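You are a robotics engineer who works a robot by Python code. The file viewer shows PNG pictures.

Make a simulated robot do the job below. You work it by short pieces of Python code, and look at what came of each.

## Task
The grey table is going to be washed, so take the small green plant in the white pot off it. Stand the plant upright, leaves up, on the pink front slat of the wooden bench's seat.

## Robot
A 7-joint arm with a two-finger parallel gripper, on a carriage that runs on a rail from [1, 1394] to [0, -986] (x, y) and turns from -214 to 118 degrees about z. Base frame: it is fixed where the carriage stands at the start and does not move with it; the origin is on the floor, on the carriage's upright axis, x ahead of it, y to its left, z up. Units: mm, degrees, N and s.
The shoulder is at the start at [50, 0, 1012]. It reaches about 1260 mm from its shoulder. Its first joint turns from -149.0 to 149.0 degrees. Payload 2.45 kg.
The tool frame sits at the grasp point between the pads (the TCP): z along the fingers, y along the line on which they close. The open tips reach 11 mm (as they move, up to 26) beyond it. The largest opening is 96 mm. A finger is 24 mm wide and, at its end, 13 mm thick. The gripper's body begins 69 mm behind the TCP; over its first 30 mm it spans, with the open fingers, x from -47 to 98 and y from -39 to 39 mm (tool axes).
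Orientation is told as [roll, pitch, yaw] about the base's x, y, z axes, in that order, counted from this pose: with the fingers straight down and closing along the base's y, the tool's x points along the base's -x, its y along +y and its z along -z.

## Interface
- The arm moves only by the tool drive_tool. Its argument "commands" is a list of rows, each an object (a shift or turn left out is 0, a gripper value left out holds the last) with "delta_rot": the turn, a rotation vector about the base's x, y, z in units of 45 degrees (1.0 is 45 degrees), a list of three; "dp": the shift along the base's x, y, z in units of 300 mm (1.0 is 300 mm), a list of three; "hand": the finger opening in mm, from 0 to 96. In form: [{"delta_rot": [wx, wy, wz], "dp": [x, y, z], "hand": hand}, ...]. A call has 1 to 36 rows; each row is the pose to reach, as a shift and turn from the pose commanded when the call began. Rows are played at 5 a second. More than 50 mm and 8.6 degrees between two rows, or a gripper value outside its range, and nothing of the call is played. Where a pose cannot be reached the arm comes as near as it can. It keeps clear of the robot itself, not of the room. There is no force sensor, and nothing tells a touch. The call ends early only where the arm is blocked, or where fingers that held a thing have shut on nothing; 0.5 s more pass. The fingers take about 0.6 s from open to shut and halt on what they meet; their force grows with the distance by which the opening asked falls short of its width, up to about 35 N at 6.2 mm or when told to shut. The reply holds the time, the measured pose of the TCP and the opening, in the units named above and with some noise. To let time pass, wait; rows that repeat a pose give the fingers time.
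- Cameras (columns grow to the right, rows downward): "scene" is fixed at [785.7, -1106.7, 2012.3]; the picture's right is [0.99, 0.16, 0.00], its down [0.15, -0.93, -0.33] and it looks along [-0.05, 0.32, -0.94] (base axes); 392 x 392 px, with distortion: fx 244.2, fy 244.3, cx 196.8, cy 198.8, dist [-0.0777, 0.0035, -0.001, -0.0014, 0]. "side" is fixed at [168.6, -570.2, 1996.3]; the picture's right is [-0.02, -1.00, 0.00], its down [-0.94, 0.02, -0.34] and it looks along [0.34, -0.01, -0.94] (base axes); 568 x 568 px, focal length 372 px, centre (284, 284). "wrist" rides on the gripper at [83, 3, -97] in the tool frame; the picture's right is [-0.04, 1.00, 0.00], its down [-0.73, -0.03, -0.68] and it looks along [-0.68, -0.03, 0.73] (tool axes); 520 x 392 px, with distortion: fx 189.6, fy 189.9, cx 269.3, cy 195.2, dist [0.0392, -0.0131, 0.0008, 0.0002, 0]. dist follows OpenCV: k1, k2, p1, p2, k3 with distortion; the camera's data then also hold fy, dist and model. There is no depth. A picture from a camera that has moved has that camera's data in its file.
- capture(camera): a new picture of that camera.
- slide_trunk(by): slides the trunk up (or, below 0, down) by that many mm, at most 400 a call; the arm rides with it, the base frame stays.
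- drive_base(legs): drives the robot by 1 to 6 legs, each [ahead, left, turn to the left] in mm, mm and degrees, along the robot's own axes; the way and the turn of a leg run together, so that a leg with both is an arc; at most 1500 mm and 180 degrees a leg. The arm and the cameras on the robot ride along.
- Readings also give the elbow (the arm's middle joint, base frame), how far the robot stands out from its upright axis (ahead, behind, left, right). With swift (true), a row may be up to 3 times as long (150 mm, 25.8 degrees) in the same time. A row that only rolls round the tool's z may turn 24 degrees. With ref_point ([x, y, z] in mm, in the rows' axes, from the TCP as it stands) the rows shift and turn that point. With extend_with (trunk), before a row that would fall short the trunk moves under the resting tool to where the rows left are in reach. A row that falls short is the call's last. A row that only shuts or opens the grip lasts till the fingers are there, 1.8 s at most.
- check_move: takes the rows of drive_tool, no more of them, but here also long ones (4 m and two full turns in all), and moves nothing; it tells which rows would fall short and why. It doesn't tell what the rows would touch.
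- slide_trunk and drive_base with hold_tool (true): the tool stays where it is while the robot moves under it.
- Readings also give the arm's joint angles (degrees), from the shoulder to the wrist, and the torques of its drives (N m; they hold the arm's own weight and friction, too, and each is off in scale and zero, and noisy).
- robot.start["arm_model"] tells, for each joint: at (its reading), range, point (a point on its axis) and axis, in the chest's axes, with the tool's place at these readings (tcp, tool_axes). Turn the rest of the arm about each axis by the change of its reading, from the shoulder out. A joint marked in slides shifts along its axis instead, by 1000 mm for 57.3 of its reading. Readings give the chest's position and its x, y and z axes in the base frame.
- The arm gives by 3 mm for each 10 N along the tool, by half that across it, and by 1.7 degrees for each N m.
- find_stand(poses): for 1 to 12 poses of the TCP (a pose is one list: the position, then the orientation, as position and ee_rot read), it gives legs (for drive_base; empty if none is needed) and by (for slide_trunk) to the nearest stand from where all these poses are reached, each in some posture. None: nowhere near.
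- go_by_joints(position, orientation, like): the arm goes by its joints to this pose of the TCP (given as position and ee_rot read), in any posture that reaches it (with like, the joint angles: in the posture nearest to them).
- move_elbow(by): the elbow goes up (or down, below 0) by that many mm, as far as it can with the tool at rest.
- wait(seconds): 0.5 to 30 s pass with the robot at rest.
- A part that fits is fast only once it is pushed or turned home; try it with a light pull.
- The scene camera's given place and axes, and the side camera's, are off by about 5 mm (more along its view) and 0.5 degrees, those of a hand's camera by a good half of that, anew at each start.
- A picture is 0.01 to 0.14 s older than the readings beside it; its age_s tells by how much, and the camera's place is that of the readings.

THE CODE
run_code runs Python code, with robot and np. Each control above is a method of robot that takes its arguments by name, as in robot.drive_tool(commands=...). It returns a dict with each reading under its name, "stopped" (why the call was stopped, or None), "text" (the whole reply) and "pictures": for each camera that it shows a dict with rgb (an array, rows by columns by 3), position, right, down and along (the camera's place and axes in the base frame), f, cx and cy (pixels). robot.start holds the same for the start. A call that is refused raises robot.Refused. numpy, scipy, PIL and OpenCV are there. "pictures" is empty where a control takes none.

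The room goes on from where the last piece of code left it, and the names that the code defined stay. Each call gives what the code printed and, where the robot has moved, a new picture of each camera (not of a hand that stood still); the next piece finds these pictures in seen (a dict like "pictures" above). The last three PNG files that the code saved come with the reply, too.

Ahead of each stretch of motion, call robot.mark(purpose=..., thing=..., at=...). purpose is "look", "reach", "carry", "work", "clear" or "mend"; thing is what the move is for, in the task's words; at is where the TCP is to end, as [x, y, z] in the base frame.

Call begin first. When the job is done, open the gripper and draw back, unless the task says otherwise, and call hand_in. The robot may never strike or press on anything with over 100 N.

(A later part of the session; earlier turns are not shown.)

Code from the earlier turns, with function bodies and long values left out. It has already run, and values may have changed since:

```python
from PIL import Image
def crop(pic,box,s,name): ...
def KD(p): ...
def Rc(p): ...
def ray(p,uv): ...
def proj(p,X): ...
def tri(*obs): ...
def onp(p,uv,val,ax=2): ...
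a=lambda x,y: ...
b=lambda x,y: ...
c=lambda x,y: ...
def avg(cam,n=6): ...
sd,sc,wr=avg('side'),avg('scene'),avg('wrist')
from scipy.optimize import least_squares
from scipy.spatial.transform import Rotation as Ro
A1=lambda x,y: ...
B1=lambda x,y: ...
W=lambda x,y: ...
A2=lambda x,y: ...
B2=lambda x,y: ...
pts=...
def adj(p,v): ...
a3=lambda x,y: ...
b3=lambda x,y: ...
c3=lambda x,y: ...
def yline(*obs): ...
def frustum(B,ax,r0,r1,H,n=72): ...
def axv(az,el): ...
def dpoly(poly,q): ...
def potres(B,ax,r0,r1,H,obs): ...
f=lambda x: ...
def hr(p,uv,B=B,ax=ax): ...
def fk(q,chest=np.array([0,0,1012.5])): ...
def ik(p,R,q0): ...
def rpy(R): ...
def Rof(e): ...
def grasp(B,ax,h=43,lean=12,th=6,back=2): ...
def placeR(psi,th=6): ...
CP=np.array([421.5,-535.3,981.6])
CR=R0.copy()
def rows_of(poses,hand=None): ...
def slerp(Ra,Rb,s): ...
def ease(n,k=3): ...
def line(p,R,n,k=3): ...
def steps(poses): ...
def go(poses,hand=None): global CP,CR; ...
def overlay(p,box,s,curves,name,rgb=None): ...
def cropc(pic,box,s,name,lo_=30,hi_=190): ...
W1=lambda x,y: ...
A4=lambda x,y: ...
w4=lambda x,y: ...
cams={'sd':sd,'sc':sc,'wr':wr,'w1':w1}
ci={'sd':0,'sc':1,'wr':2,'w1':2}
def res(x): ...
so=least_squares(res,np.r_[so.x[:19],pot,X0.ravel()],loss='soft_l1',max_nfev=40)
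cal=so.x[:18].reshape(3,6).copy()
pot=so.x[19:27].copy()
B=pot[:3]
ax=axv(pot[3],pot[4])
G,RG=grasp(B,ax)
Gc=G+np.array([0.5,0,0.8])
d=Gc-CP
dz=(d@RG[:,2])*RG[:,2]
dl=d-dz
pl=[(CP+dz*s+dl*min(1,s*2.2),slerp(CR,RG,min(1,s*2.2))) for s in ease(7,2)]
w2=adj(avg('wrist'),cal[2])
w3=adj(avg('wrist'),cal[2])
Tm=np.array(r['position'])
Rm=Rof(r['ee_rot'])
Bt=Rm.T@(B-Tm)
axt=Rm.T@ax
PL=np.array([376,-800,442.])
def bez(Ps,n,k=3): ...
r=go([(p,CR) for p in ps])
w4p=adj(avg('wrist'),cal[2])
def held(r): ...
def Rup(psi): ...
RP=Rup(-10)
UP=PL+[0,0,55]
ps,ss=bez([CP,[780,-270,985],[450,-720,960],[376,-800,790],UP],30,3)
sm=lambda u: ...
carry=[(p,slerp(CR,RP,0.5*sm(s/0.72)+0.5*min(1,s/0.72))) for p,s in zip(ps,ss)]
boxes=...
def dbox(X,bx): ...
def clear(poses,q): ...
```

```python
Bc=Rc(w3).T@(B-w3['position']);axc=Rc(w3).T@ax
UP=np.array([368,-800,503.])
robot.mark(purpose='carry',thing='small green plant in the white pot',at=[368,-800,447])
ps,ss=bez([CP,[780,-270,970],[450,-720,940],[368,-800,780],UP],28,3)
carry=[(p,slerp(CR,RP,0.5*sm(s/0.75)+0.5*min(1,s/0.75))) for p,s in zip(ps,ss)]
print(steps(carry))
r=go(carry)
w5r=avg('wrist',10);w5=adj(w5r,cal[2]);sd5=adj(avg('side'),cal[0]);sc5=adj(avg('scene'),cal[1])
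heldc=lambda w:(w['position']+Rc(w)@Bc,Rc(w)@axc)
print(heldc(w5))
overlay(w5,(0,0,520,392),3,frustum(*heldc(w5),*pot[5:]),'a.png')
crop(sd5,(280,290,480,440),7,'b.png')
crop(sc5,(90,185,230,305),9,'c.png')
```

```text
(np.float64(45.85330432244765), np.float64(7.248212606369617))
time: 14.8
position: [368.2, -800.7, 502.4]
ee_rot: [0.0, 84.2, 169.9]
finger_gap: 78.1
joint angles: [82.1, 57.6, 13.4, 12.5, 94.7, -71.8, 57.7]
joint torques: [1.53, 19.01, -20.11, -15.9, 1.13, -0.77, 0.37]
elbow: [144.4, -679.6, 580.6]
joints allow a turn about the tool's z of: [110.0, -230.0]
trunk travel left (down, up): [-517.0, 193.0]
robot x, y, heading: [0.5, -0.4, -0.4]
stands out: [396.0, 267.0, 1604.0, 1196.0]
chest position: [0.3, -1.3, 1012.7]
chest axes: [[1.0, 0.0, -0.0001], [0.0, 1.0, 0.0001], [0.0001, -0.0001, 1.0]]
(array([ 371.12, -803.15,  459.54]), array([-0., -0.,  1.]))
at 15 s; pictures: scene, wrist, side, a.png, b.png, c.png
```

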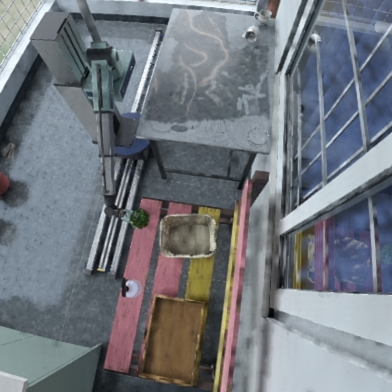

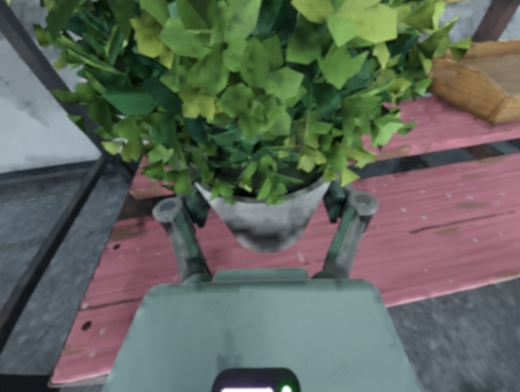

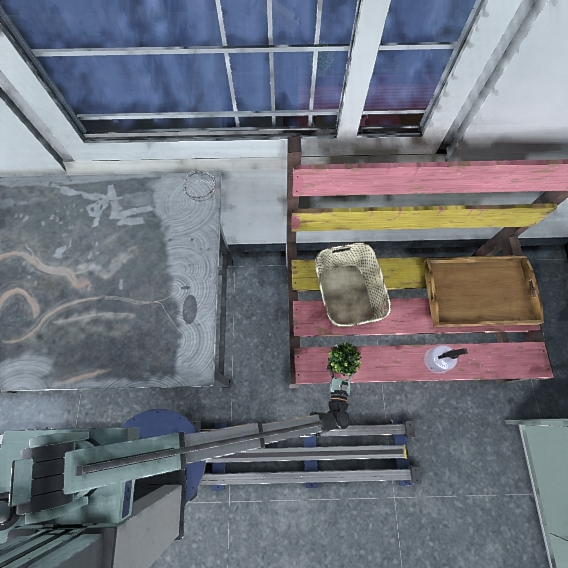

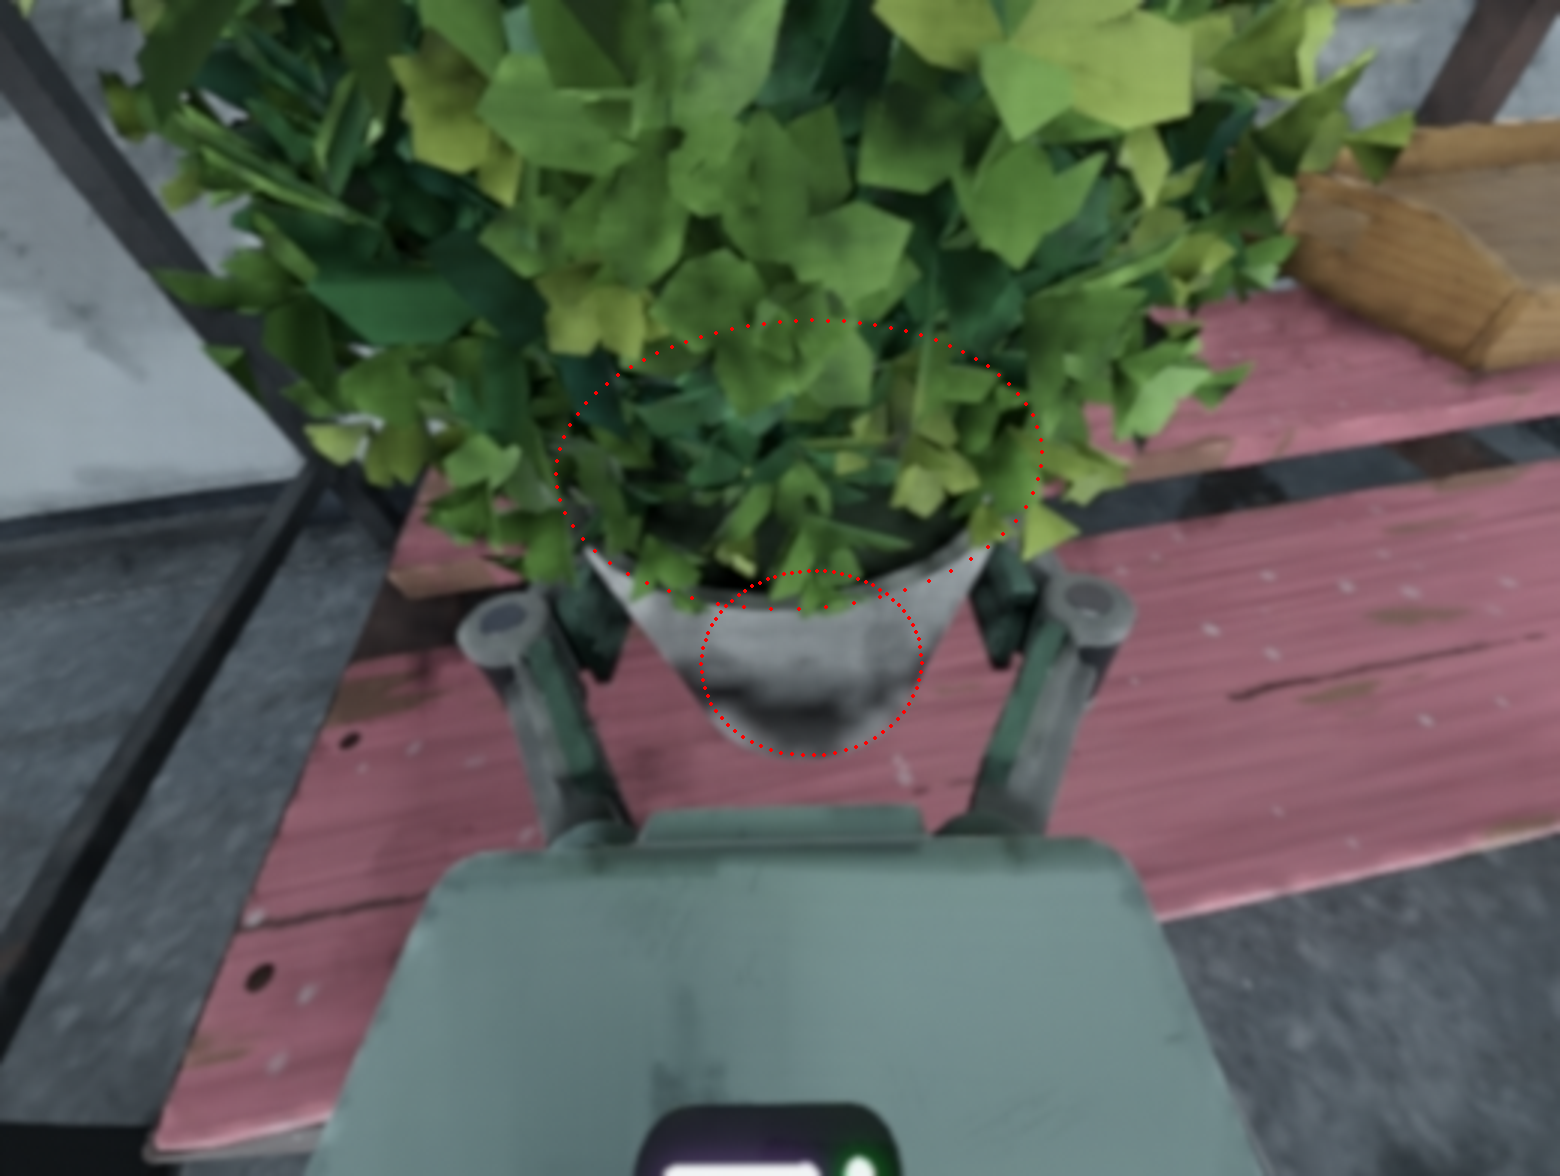

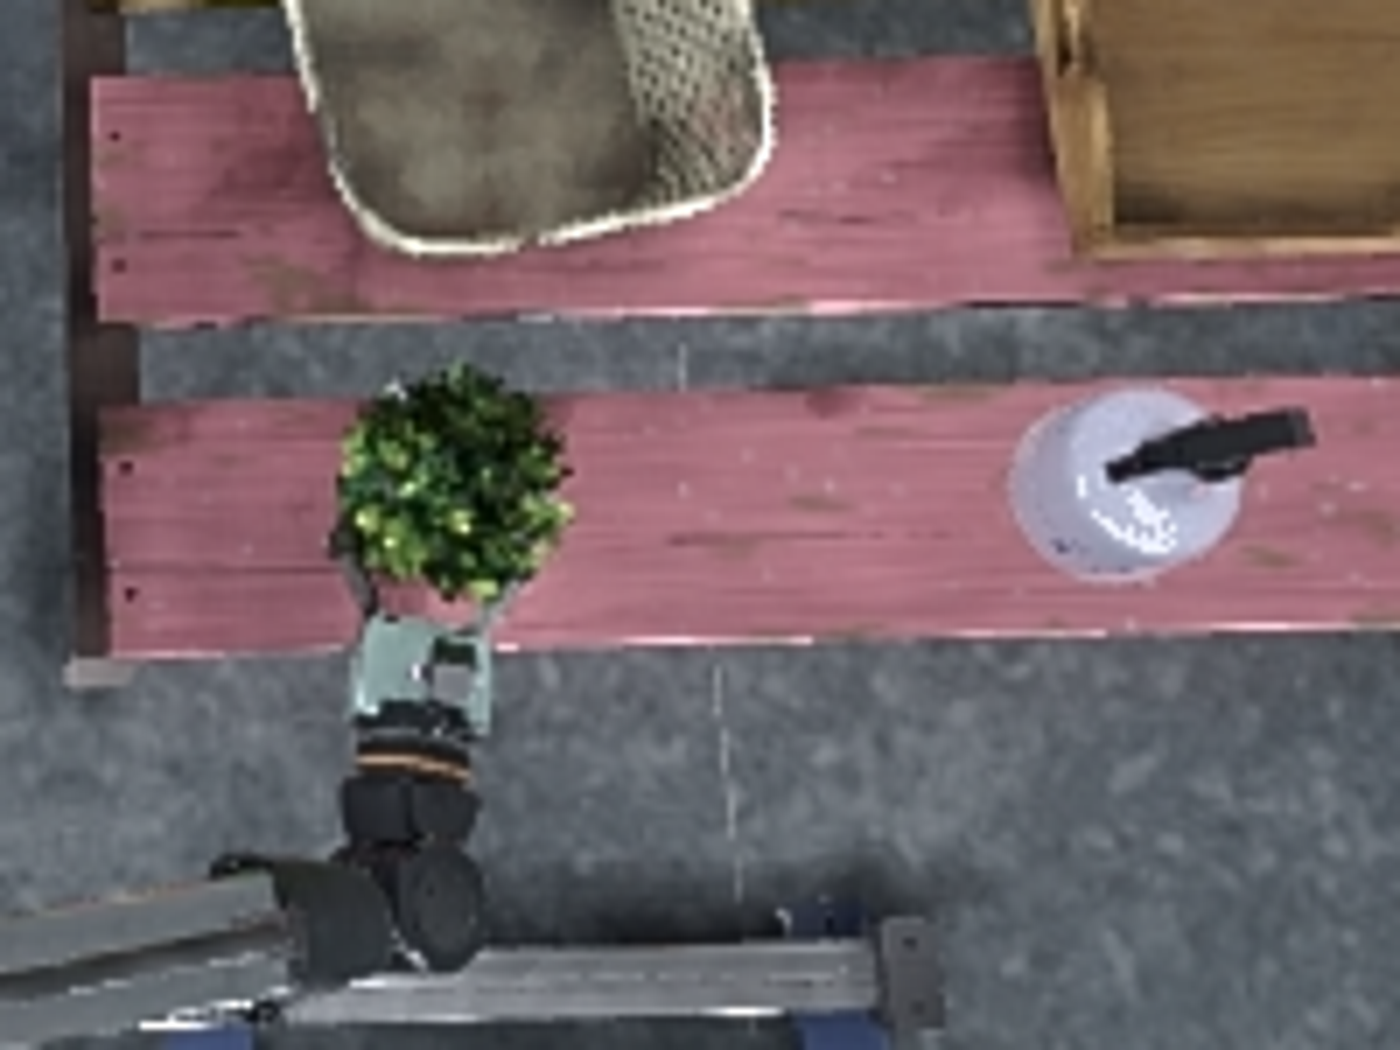

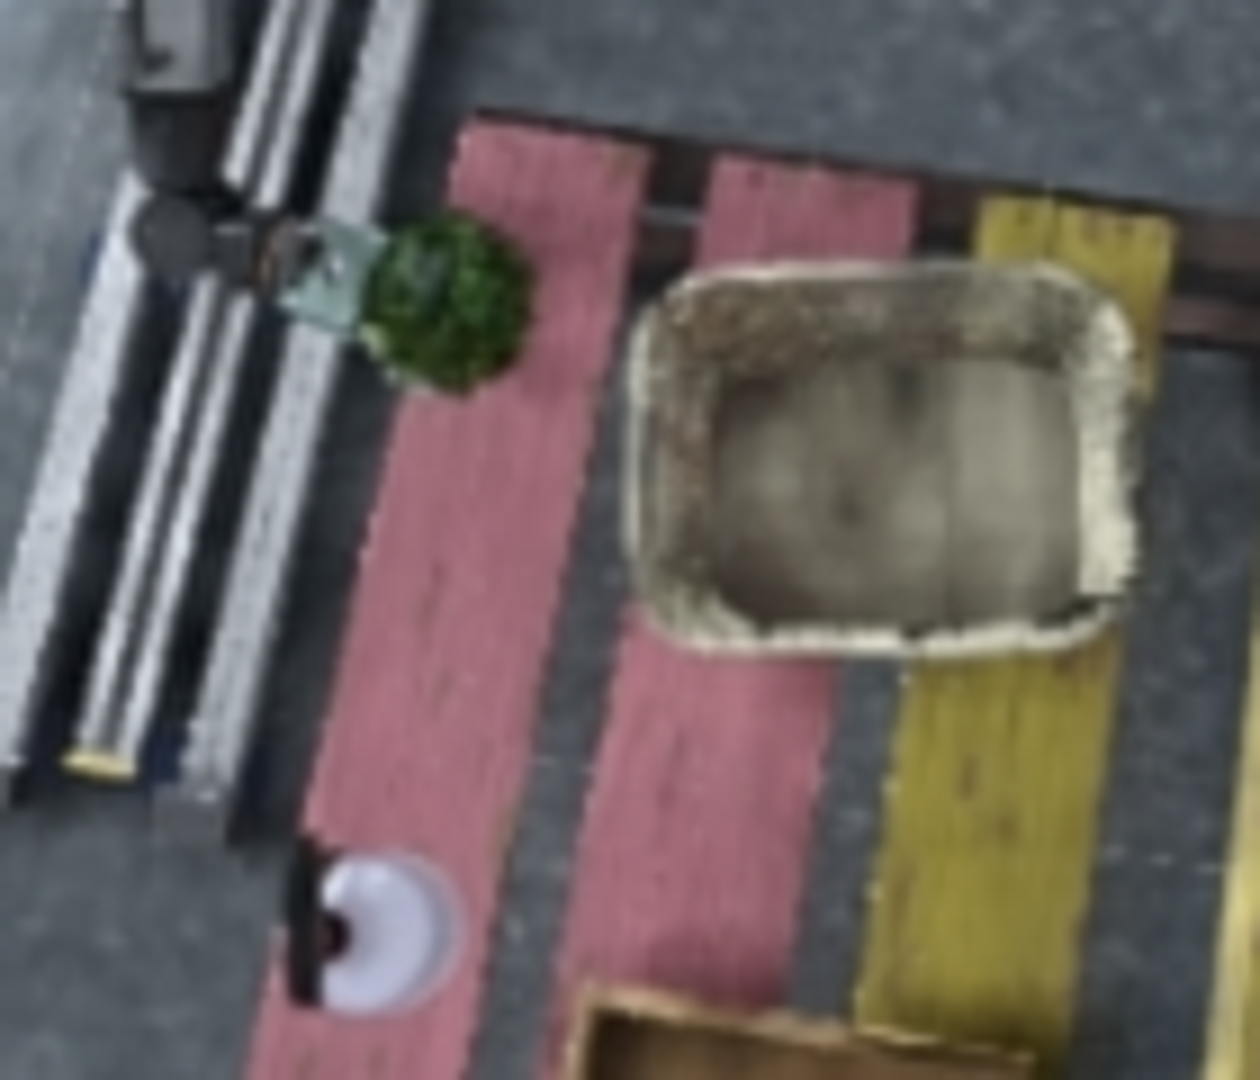

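```python
W5=lambda x,y:('w5',(x/3,y/3)); A5=lambda x,y:('sd',(280+x/7,290+y/7))
pts['n1']=[A5(126,468),W(701,157),W5(349,740)];pts['n2']=[A5(130,593),W(686,47),W5(260,977)]
pts['n5']=[A5(684,488),W5(1211,630)];pts['n6']=[A5(818,503),W5(1415,615),W(245,137)]
pts['n7']=[A5(730,547),W5(1340,695),W(285,97)];pts['n8']=[A5(672,541),W5(1230,697),W(331,105)]
pts['n9']=[A5(248,549),W5(530,834)];pts['n10']=[A5(831,486),W5(1407,583)];pts['n11']=[A5(897,489),W5(1507,582)]
pts['s1nf']=[A5(111,658),B2(310,170),W5(157,1145)];pts['s1nb']=[A5(102,408),B2(434,187),W(724,206),W5(349,662)]
cams['w5']=w5r;ci['w5']=2;names=list(pts)
X0=np.array([tri(*[(cams[c_],uv) for c_,uv in pts[n]])[0] for n in names])
so=least_squares(res,np.r_[so.x[:27],X0.ravel()],loss='soft_l1',max_nfev=30)
print(so.x[:18].reshape(3,6),so.x[18],so.x[19:27],np.abs(so.fun).max())
PT=dict(zip(names,so.x[27:].reshape(-1,3)))
for n in names:
    if n[0]=='n' or n[:2]=='s1': print(n,PT[n])
cal2=so.x[:18].reshape(3,6);p2=so.x[19:27]
# pot pose under the new calibration
def unadj(p,v):
    q=dict(p);R=Rc(p)@Ro.from_rotvec(np.radians(v[3:])).as_matrix().T;q['position']=p['position']-R@v[:3];q['right'],q['down'],q['along']=R.T;return q
w3b=adj(unadj(w3,cal[2]),cal2[2]);Bc=Rc(w3b).T@(p2[:3]-w3b['position']);axc=Rc(w3b).T@axv(p2[3],p2[4])
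cal=cal2.copy();pot=p2.copy();w5=adj(w5r,cal[2]);print(heldc(w5),np.degrees(heldc(w5)[1][:2]))
print([onp(w5,(x/3,y/3),405) for x,y in [(1170,920),(1500,840),(1100,535),(450,650)]])
```

```text
[[-0.45 -0.72  3.24  0.06  0.02  0.26]
 [-2.57  2.33 -7.5  -0.29 -0.37  0.32]
 [ 2.21  0.19  1.12 -0.19  0.06  0.26]] 747.7341561391407 [1039.44 -120.96  774.36    0.79   16.91   30.74   43.2    72.89] 2.346600967755535
s1nf [ 303.14 -620.14  397.55]
s1nb [ 451.22 -618.39  397.41]
s1ff [  303.58 -1703.32   389.49]
s1fb [  453.65 -1694.76   400.56]
n1 [ 411.47 -632.64  399.59]
n2 [ 337.06 -632.58  399.1 ]
n3 [ 533.25 -630.31  411.59]
n4 [ 618.41 -630.51  410.99]
n5 [ 391.99 -971.77  395.83]
n6 [  381.64 -1051.76   397.02]
n7 [ 355.5  -996.02  397.2 ]
n8 [ 363.07 -959.83  395.04]
n9 [ 361.95 -704.27  399.29]
n10 [  394.92 -1058.79   399.84]
n11 [  388.26 -1099.93   397.92]
(array([ 371.46, -803.41,  460.33]), array([-0., -0.,  1.])) [-0.2  -0.19]
[array([ 299.7, -889.9,  405. ]), array([ 301.2, -995. ,  405. ]), array([ 444.8, -949.9,  405. ]), array([ 442. , -664.1,  405. ])]
at 15 s; pictures: none, as the robot has not moved
```

```python
def rd(n=12):
    rs=[robot.capture(camera='wrist') for _ in range(n)]
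    return {k:np.mean([q[k] for q in rs],0) for k in ('position','joint torques') if k in rs[0]}
print(rd())
PL=CP+np.array([2,0,-63.]);print(PL)
robot.mark(purpose='carry',thing='small green plant in the white pot',at=PL.round().tolist())
r=go([(CP+(PL-CP)*s,CR) for s in (0.13,0.35,0.57,0.74,0.86,0.93,0.97,1)])
print(rd())
w6=adj(avg('wrist',10),cal[2]);print(heldc(w6))
overlay(w6,(0,0,520,392),3,list(frustum(*heldc(w6),*pot[5:]))+[np.array([PT[n] for n in names if n[0]=='n'])],'a.png')
```

```text
{}
[ 370. -800.  440.]
time: 16.6
position: [371.4, -800.0, 442.5]
ee_rot: [0.0, 84.3, 169.9]
finger_gap: 78.1
joint angles: [82.0, 54.5, 14.3, 13.5, 95.9, -72.1, 54.5]
joint torques: [1.49, 17.21, -20.45, -16.0, 0.81, -0.6, 0.3]
elbow: [144.4, -680.3, 520.9]
joints allow a turn about the tool's z of: [110.0, -220.0]
trunk travel left (down, up): [-517.0, 193.0]
robot x, y, heading: [0.5, -0.4, -0.4]
stands out: [398.0, 267.0, 1604.0, 1196.0]
chest position: [0.3, -1.2, 1012.7]
chest axes: [[1.0, 0.0, 0.0], [0.0, 1.0, -0.0001], [0.0, 0.0001, 1.0]]
{}
(array([ 373.47, -803.62,  398.98]), array([-0.01, -0.  ,  1.  ]))
at 17 s; pictures: scene, wrist, side, a.png
```

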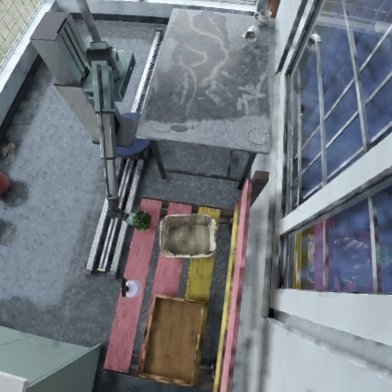

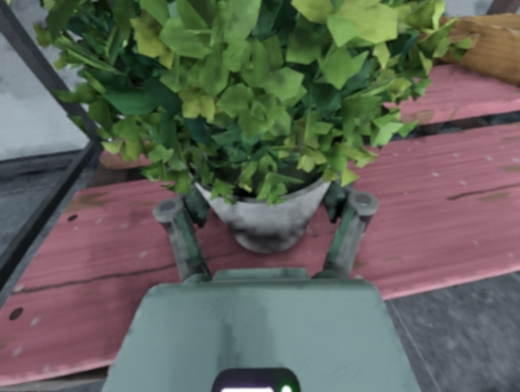

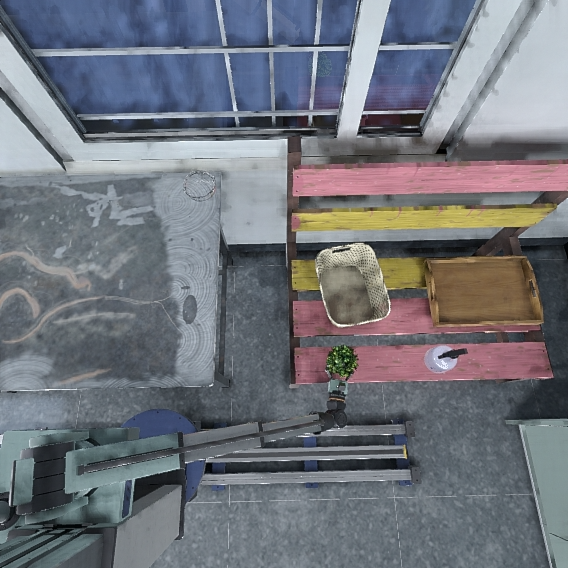

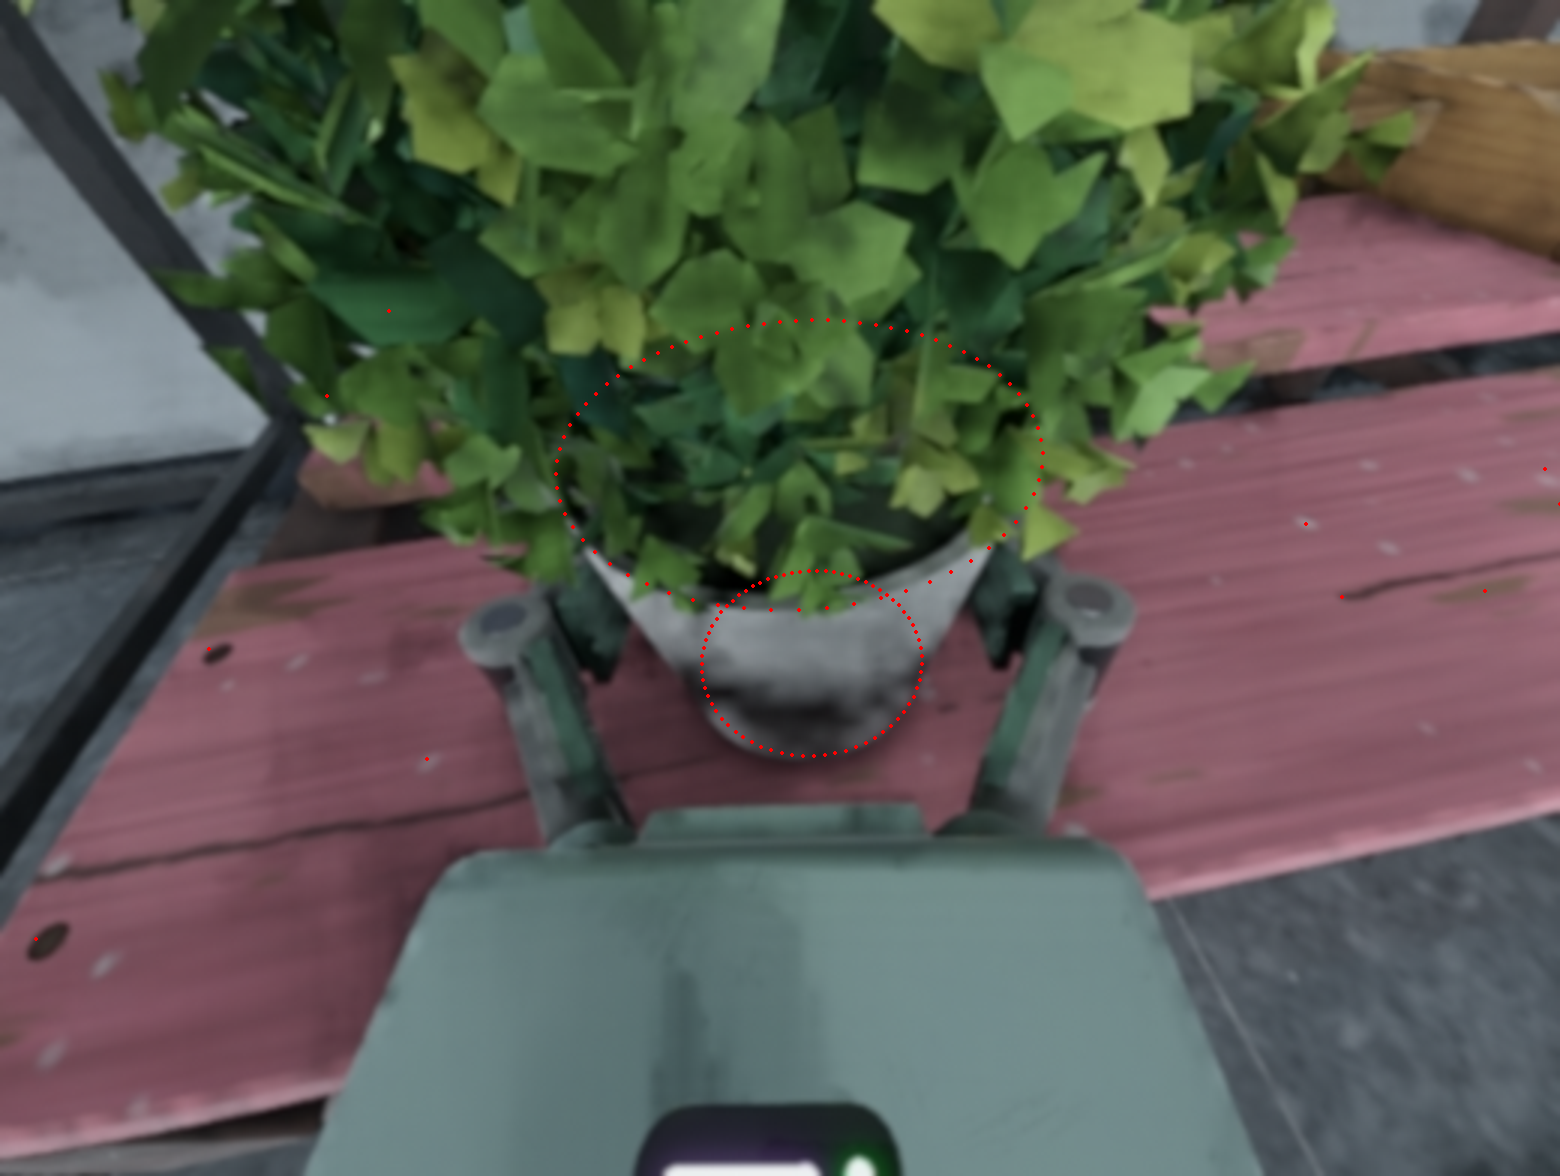

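```python
for u5,u6 in [((349,740),(217,654)),((260,977),(48,941)),((307,994),(105,964)),((530,834),(430,762)),((1211,630),(1305,522)),((1271,654),(1388,547)),((1277,811),(1427,728)),((256,917),(56,865)),((414,748),(297,662)),((1294,571),(1369,465))]:
    print(tri((w5,np.array(u5)/3),(w6,np.array(u6)/3)))
print(w5['position'],w6['position'],np.degrees(Ro.from_matrix(Rc(w6)@Rc(w5).T).as_rotvec()))
```

```text
(array([ 417.6, -625.3,  390.6]), [0.1, 0.1])
(array([ 339.5, -625.6,  390.6]), [0.0, 0.0])
(array([ 332.2, -641.6,  390.7]), [0.1, 0.1])
(array([ 364. , -702. ,  394.3]), [0.0, 0.0])
(array([ 391.6, -970.7,  396.8]), [0.3, 0.3])
(array([ 376. , -984.5,  397.6]), [0.1, 0.1])
(array([ 322.5, -945.4,  396.7]), [0.0, 0.0])
(array([ 357.1, -617.6,  391.3]), [0.1, 0.1])
(array([ 407.8, -652.3,  391.8]), [0.1, 0.1])
(array([  426.9, -1042.5,   379.6]), [3.4, 3.4])
[ 280.4  -791.44  593.15] [ 281.91 -791.44  531.45] [-0.13 -0.21  0.07]
at 17 s; pictures: none, as the robot has not moved
```

```python
END=CP-135*CR[:,2]+np.array([0,0,15.])
ps,ss=bez([CP,CP-85*CR[:,2]+[0,0,-6],END],8,3)
out=[(p,CR) for p in ps]
print(robot.check_move(commands=rows_of(out))['text'])
robot.mark(purpose='clear',thing='small green plant in the white pot',at=END.round().tolist())
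r=go([(CP,CR)]+out,96)
w7=adj(avg('wrist'),cal[2]);sd7=adj(avg('side'),cal[0]);sc7=adj(avg('scene'),cal[1])
overlay(w7,(0,0,520,392),3,frustum(np.array([373.5,-803.6,398]),np.array([0,0,1.]),*pot[5:]),'a.png')
Image.fromarray(np.hstack([sd['rgb'][140:400,150:568],sd7['rgb'][140:400,150:568]]).astype(np.uint8)).resize((1672,520),Image.BICUBIC).save('b.png')
Image.fromarray(np.hstack([sc['rgb'][:,80:300],sc7['rgb'][:,80:300]]).astype(np.uint8)).resize((1320,1176),Image.BICUBIC).save('c.png')
```

```text
every row is in reach
time: 19.0
position: [239.2, -775.8, 468.2]
ee_rot: [1.6, 84.1, 171.7]
finger_gap: 95.6
joint angles: [91.8, 54.8, 13.1, 12.3, 89.8, -79.9, 55.1]
joint torques: [1.85, 17.37, -20.27, -15.82, 0.93, -0.71, 0.3]
elbow: [27.2, -657.8, 546.3]
joints allow a turn about the tool's z of: [110.0, -220.0]
trunk travel left (down, up): [-517.0, 193.0]
robot x, y, heading: [0.5, -0.4, -0.4]
stands out: [261.0, 267.0, 1604.0, 1196.0]
chest position: [0.3, -1.2, 1012.7]
chest axes: [[1.0, 0.0, 0.0], [0.0, 1.0, 0.0], [0.0, 0.0, 1.0]]
at 19 s; pictures: scene, wrist, side, a.png, b.png, c.png
```

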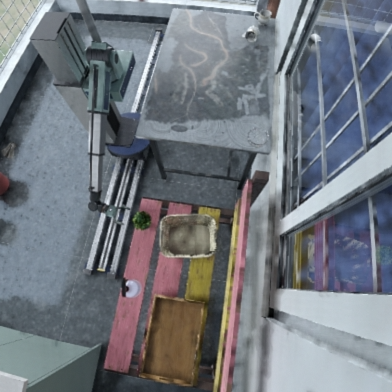

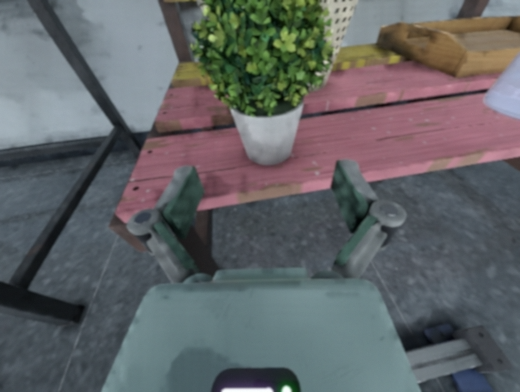

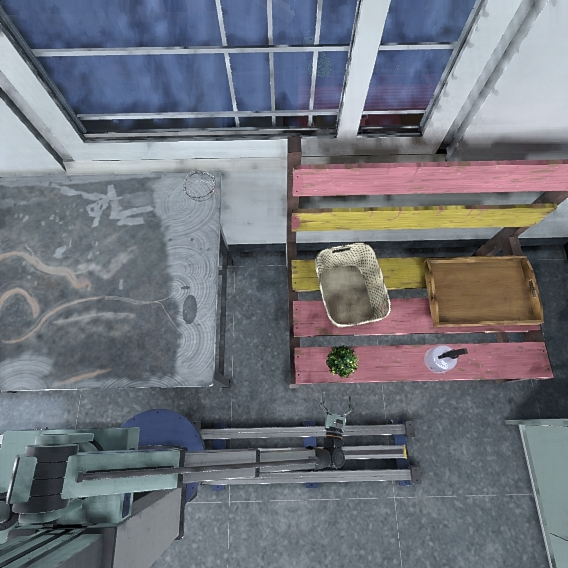

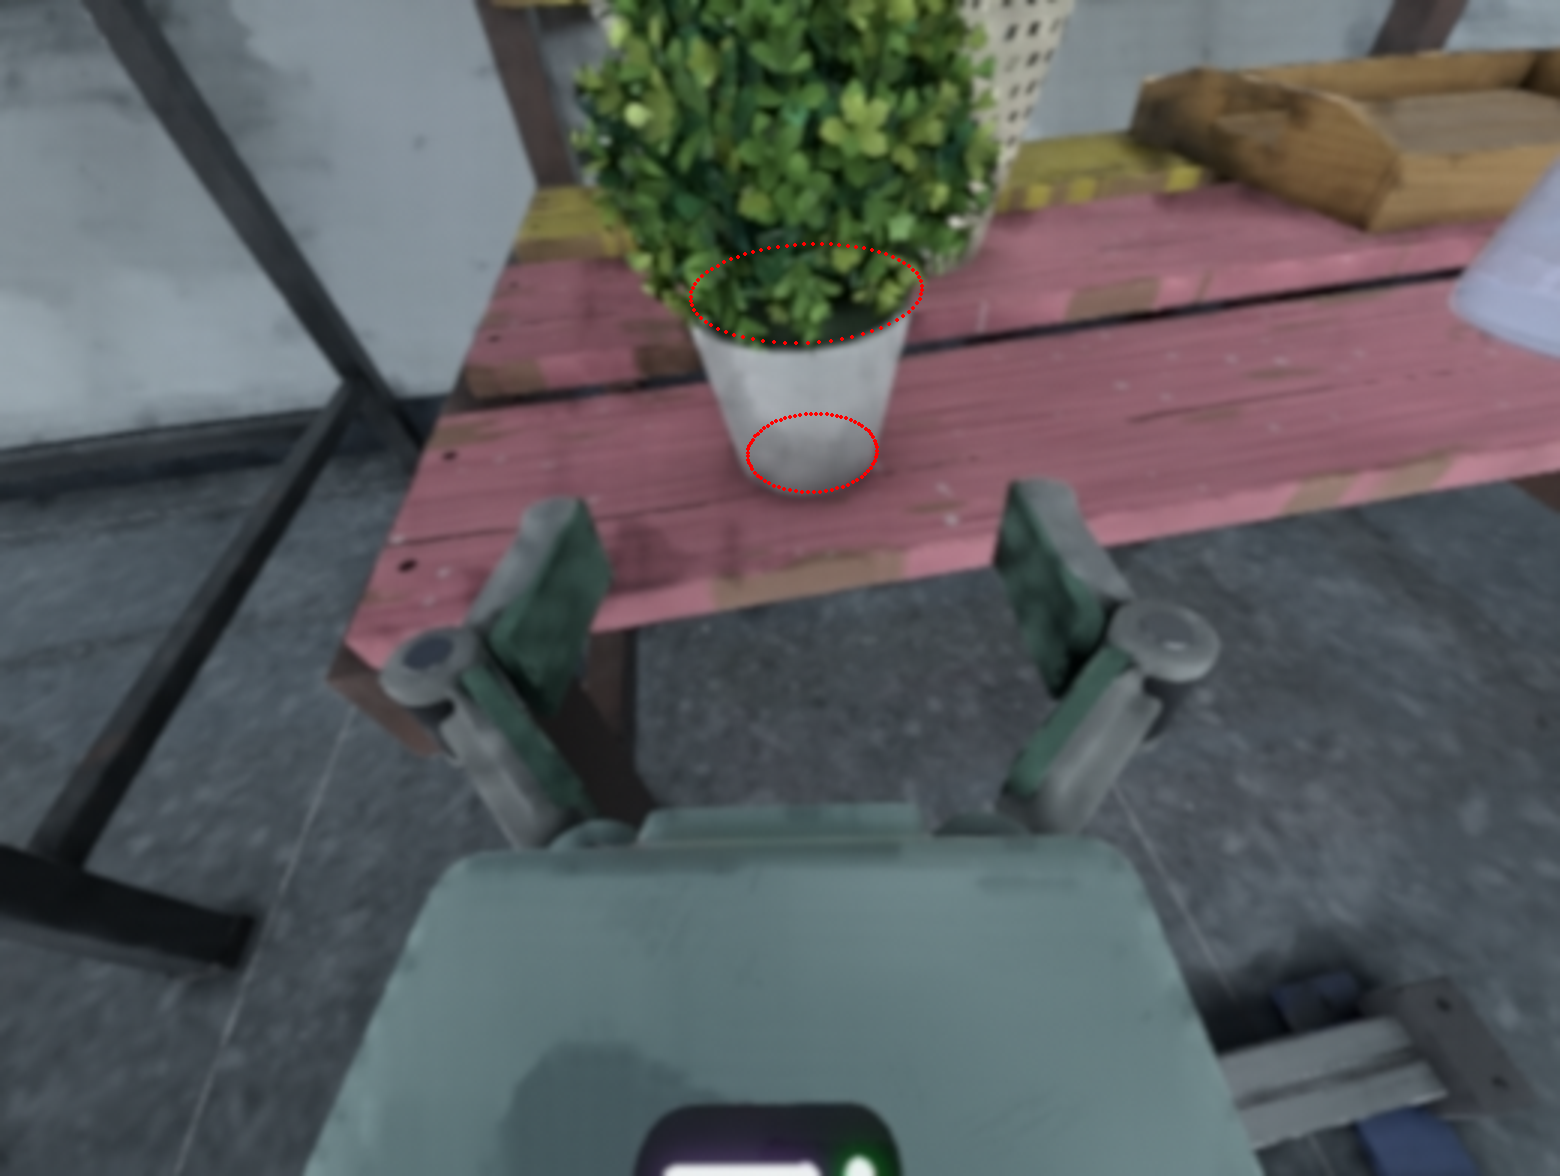

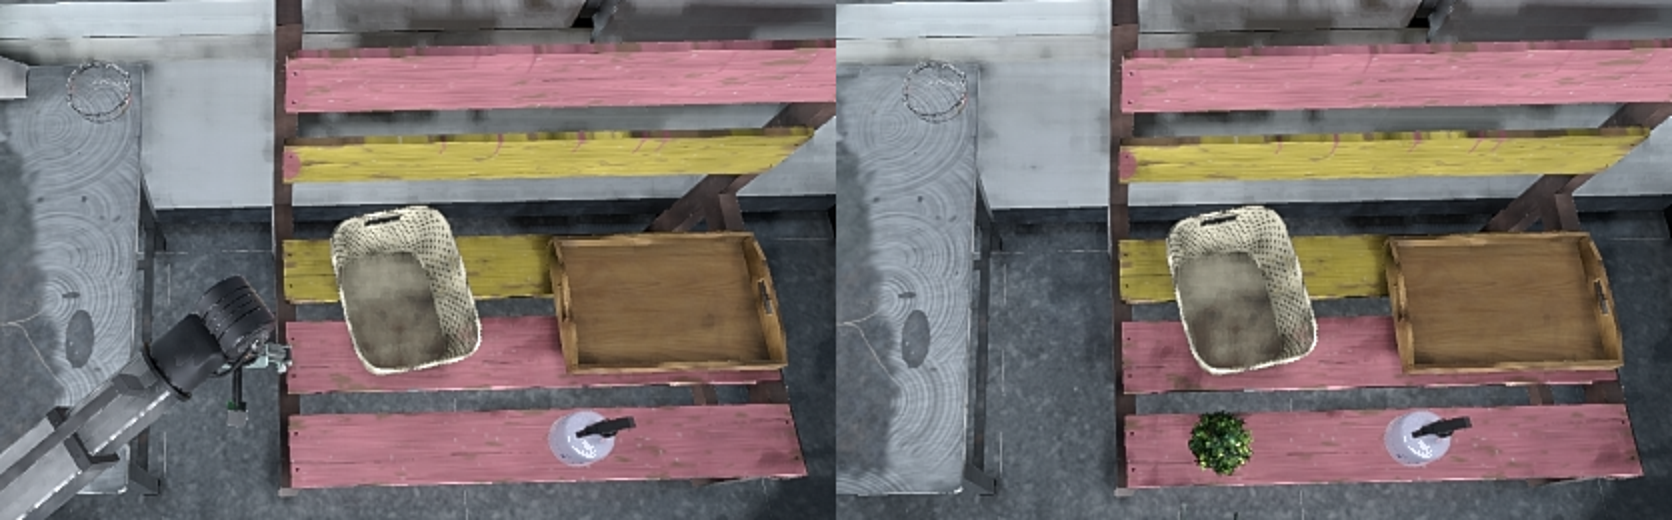

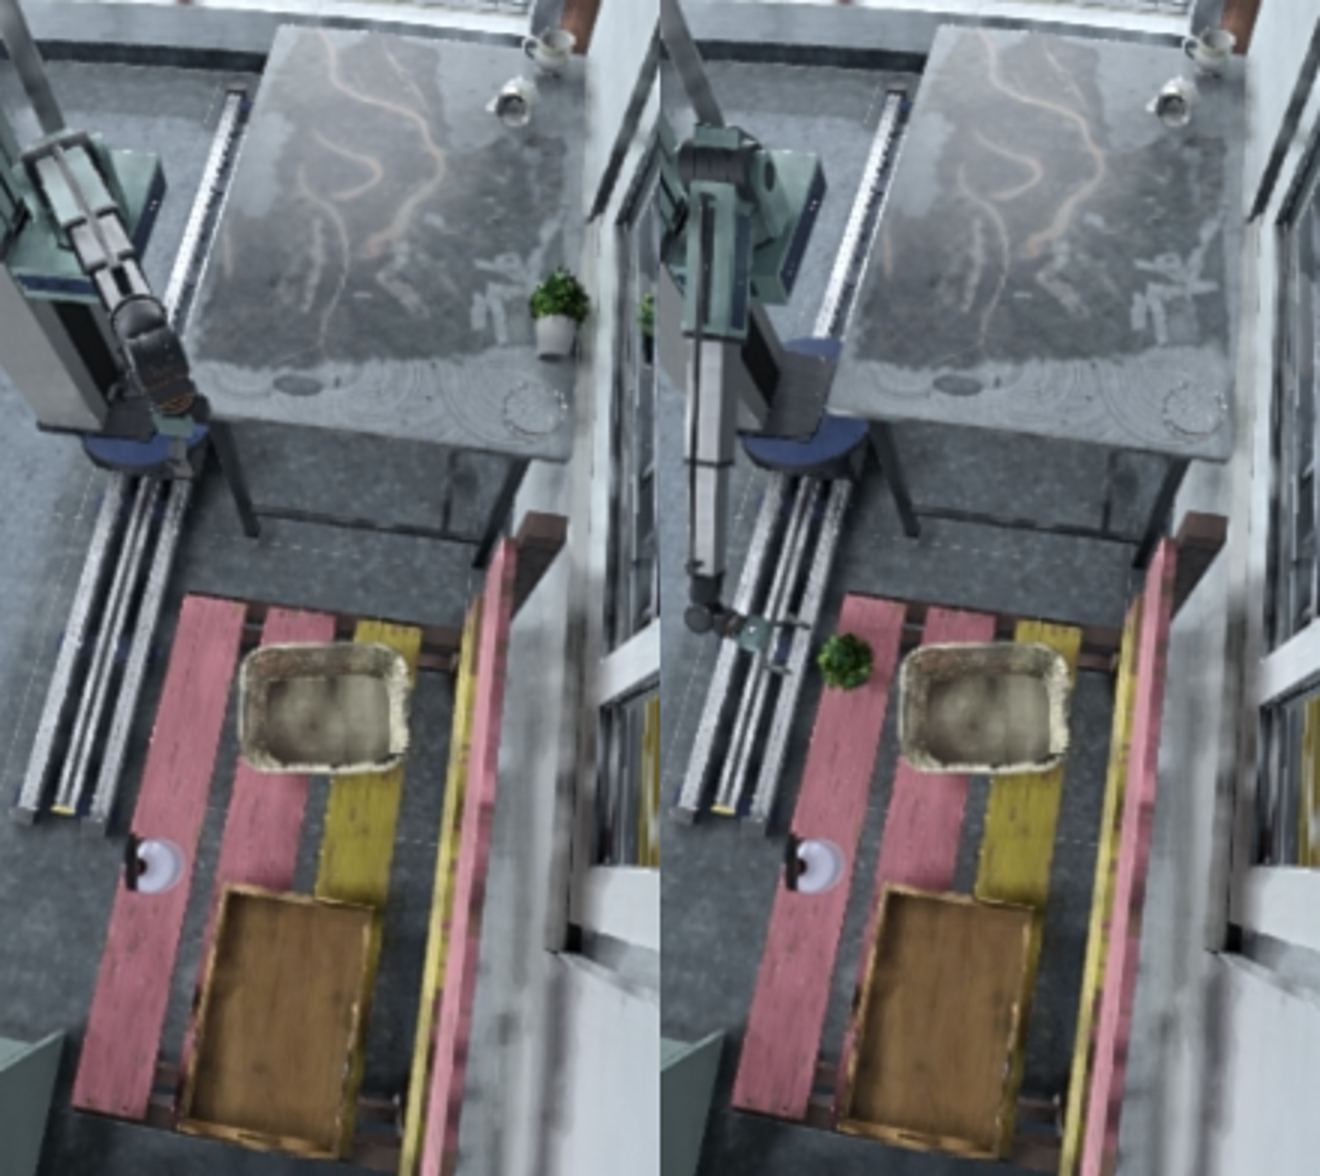

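Request:
hand_in()

```text
Handed in.
```

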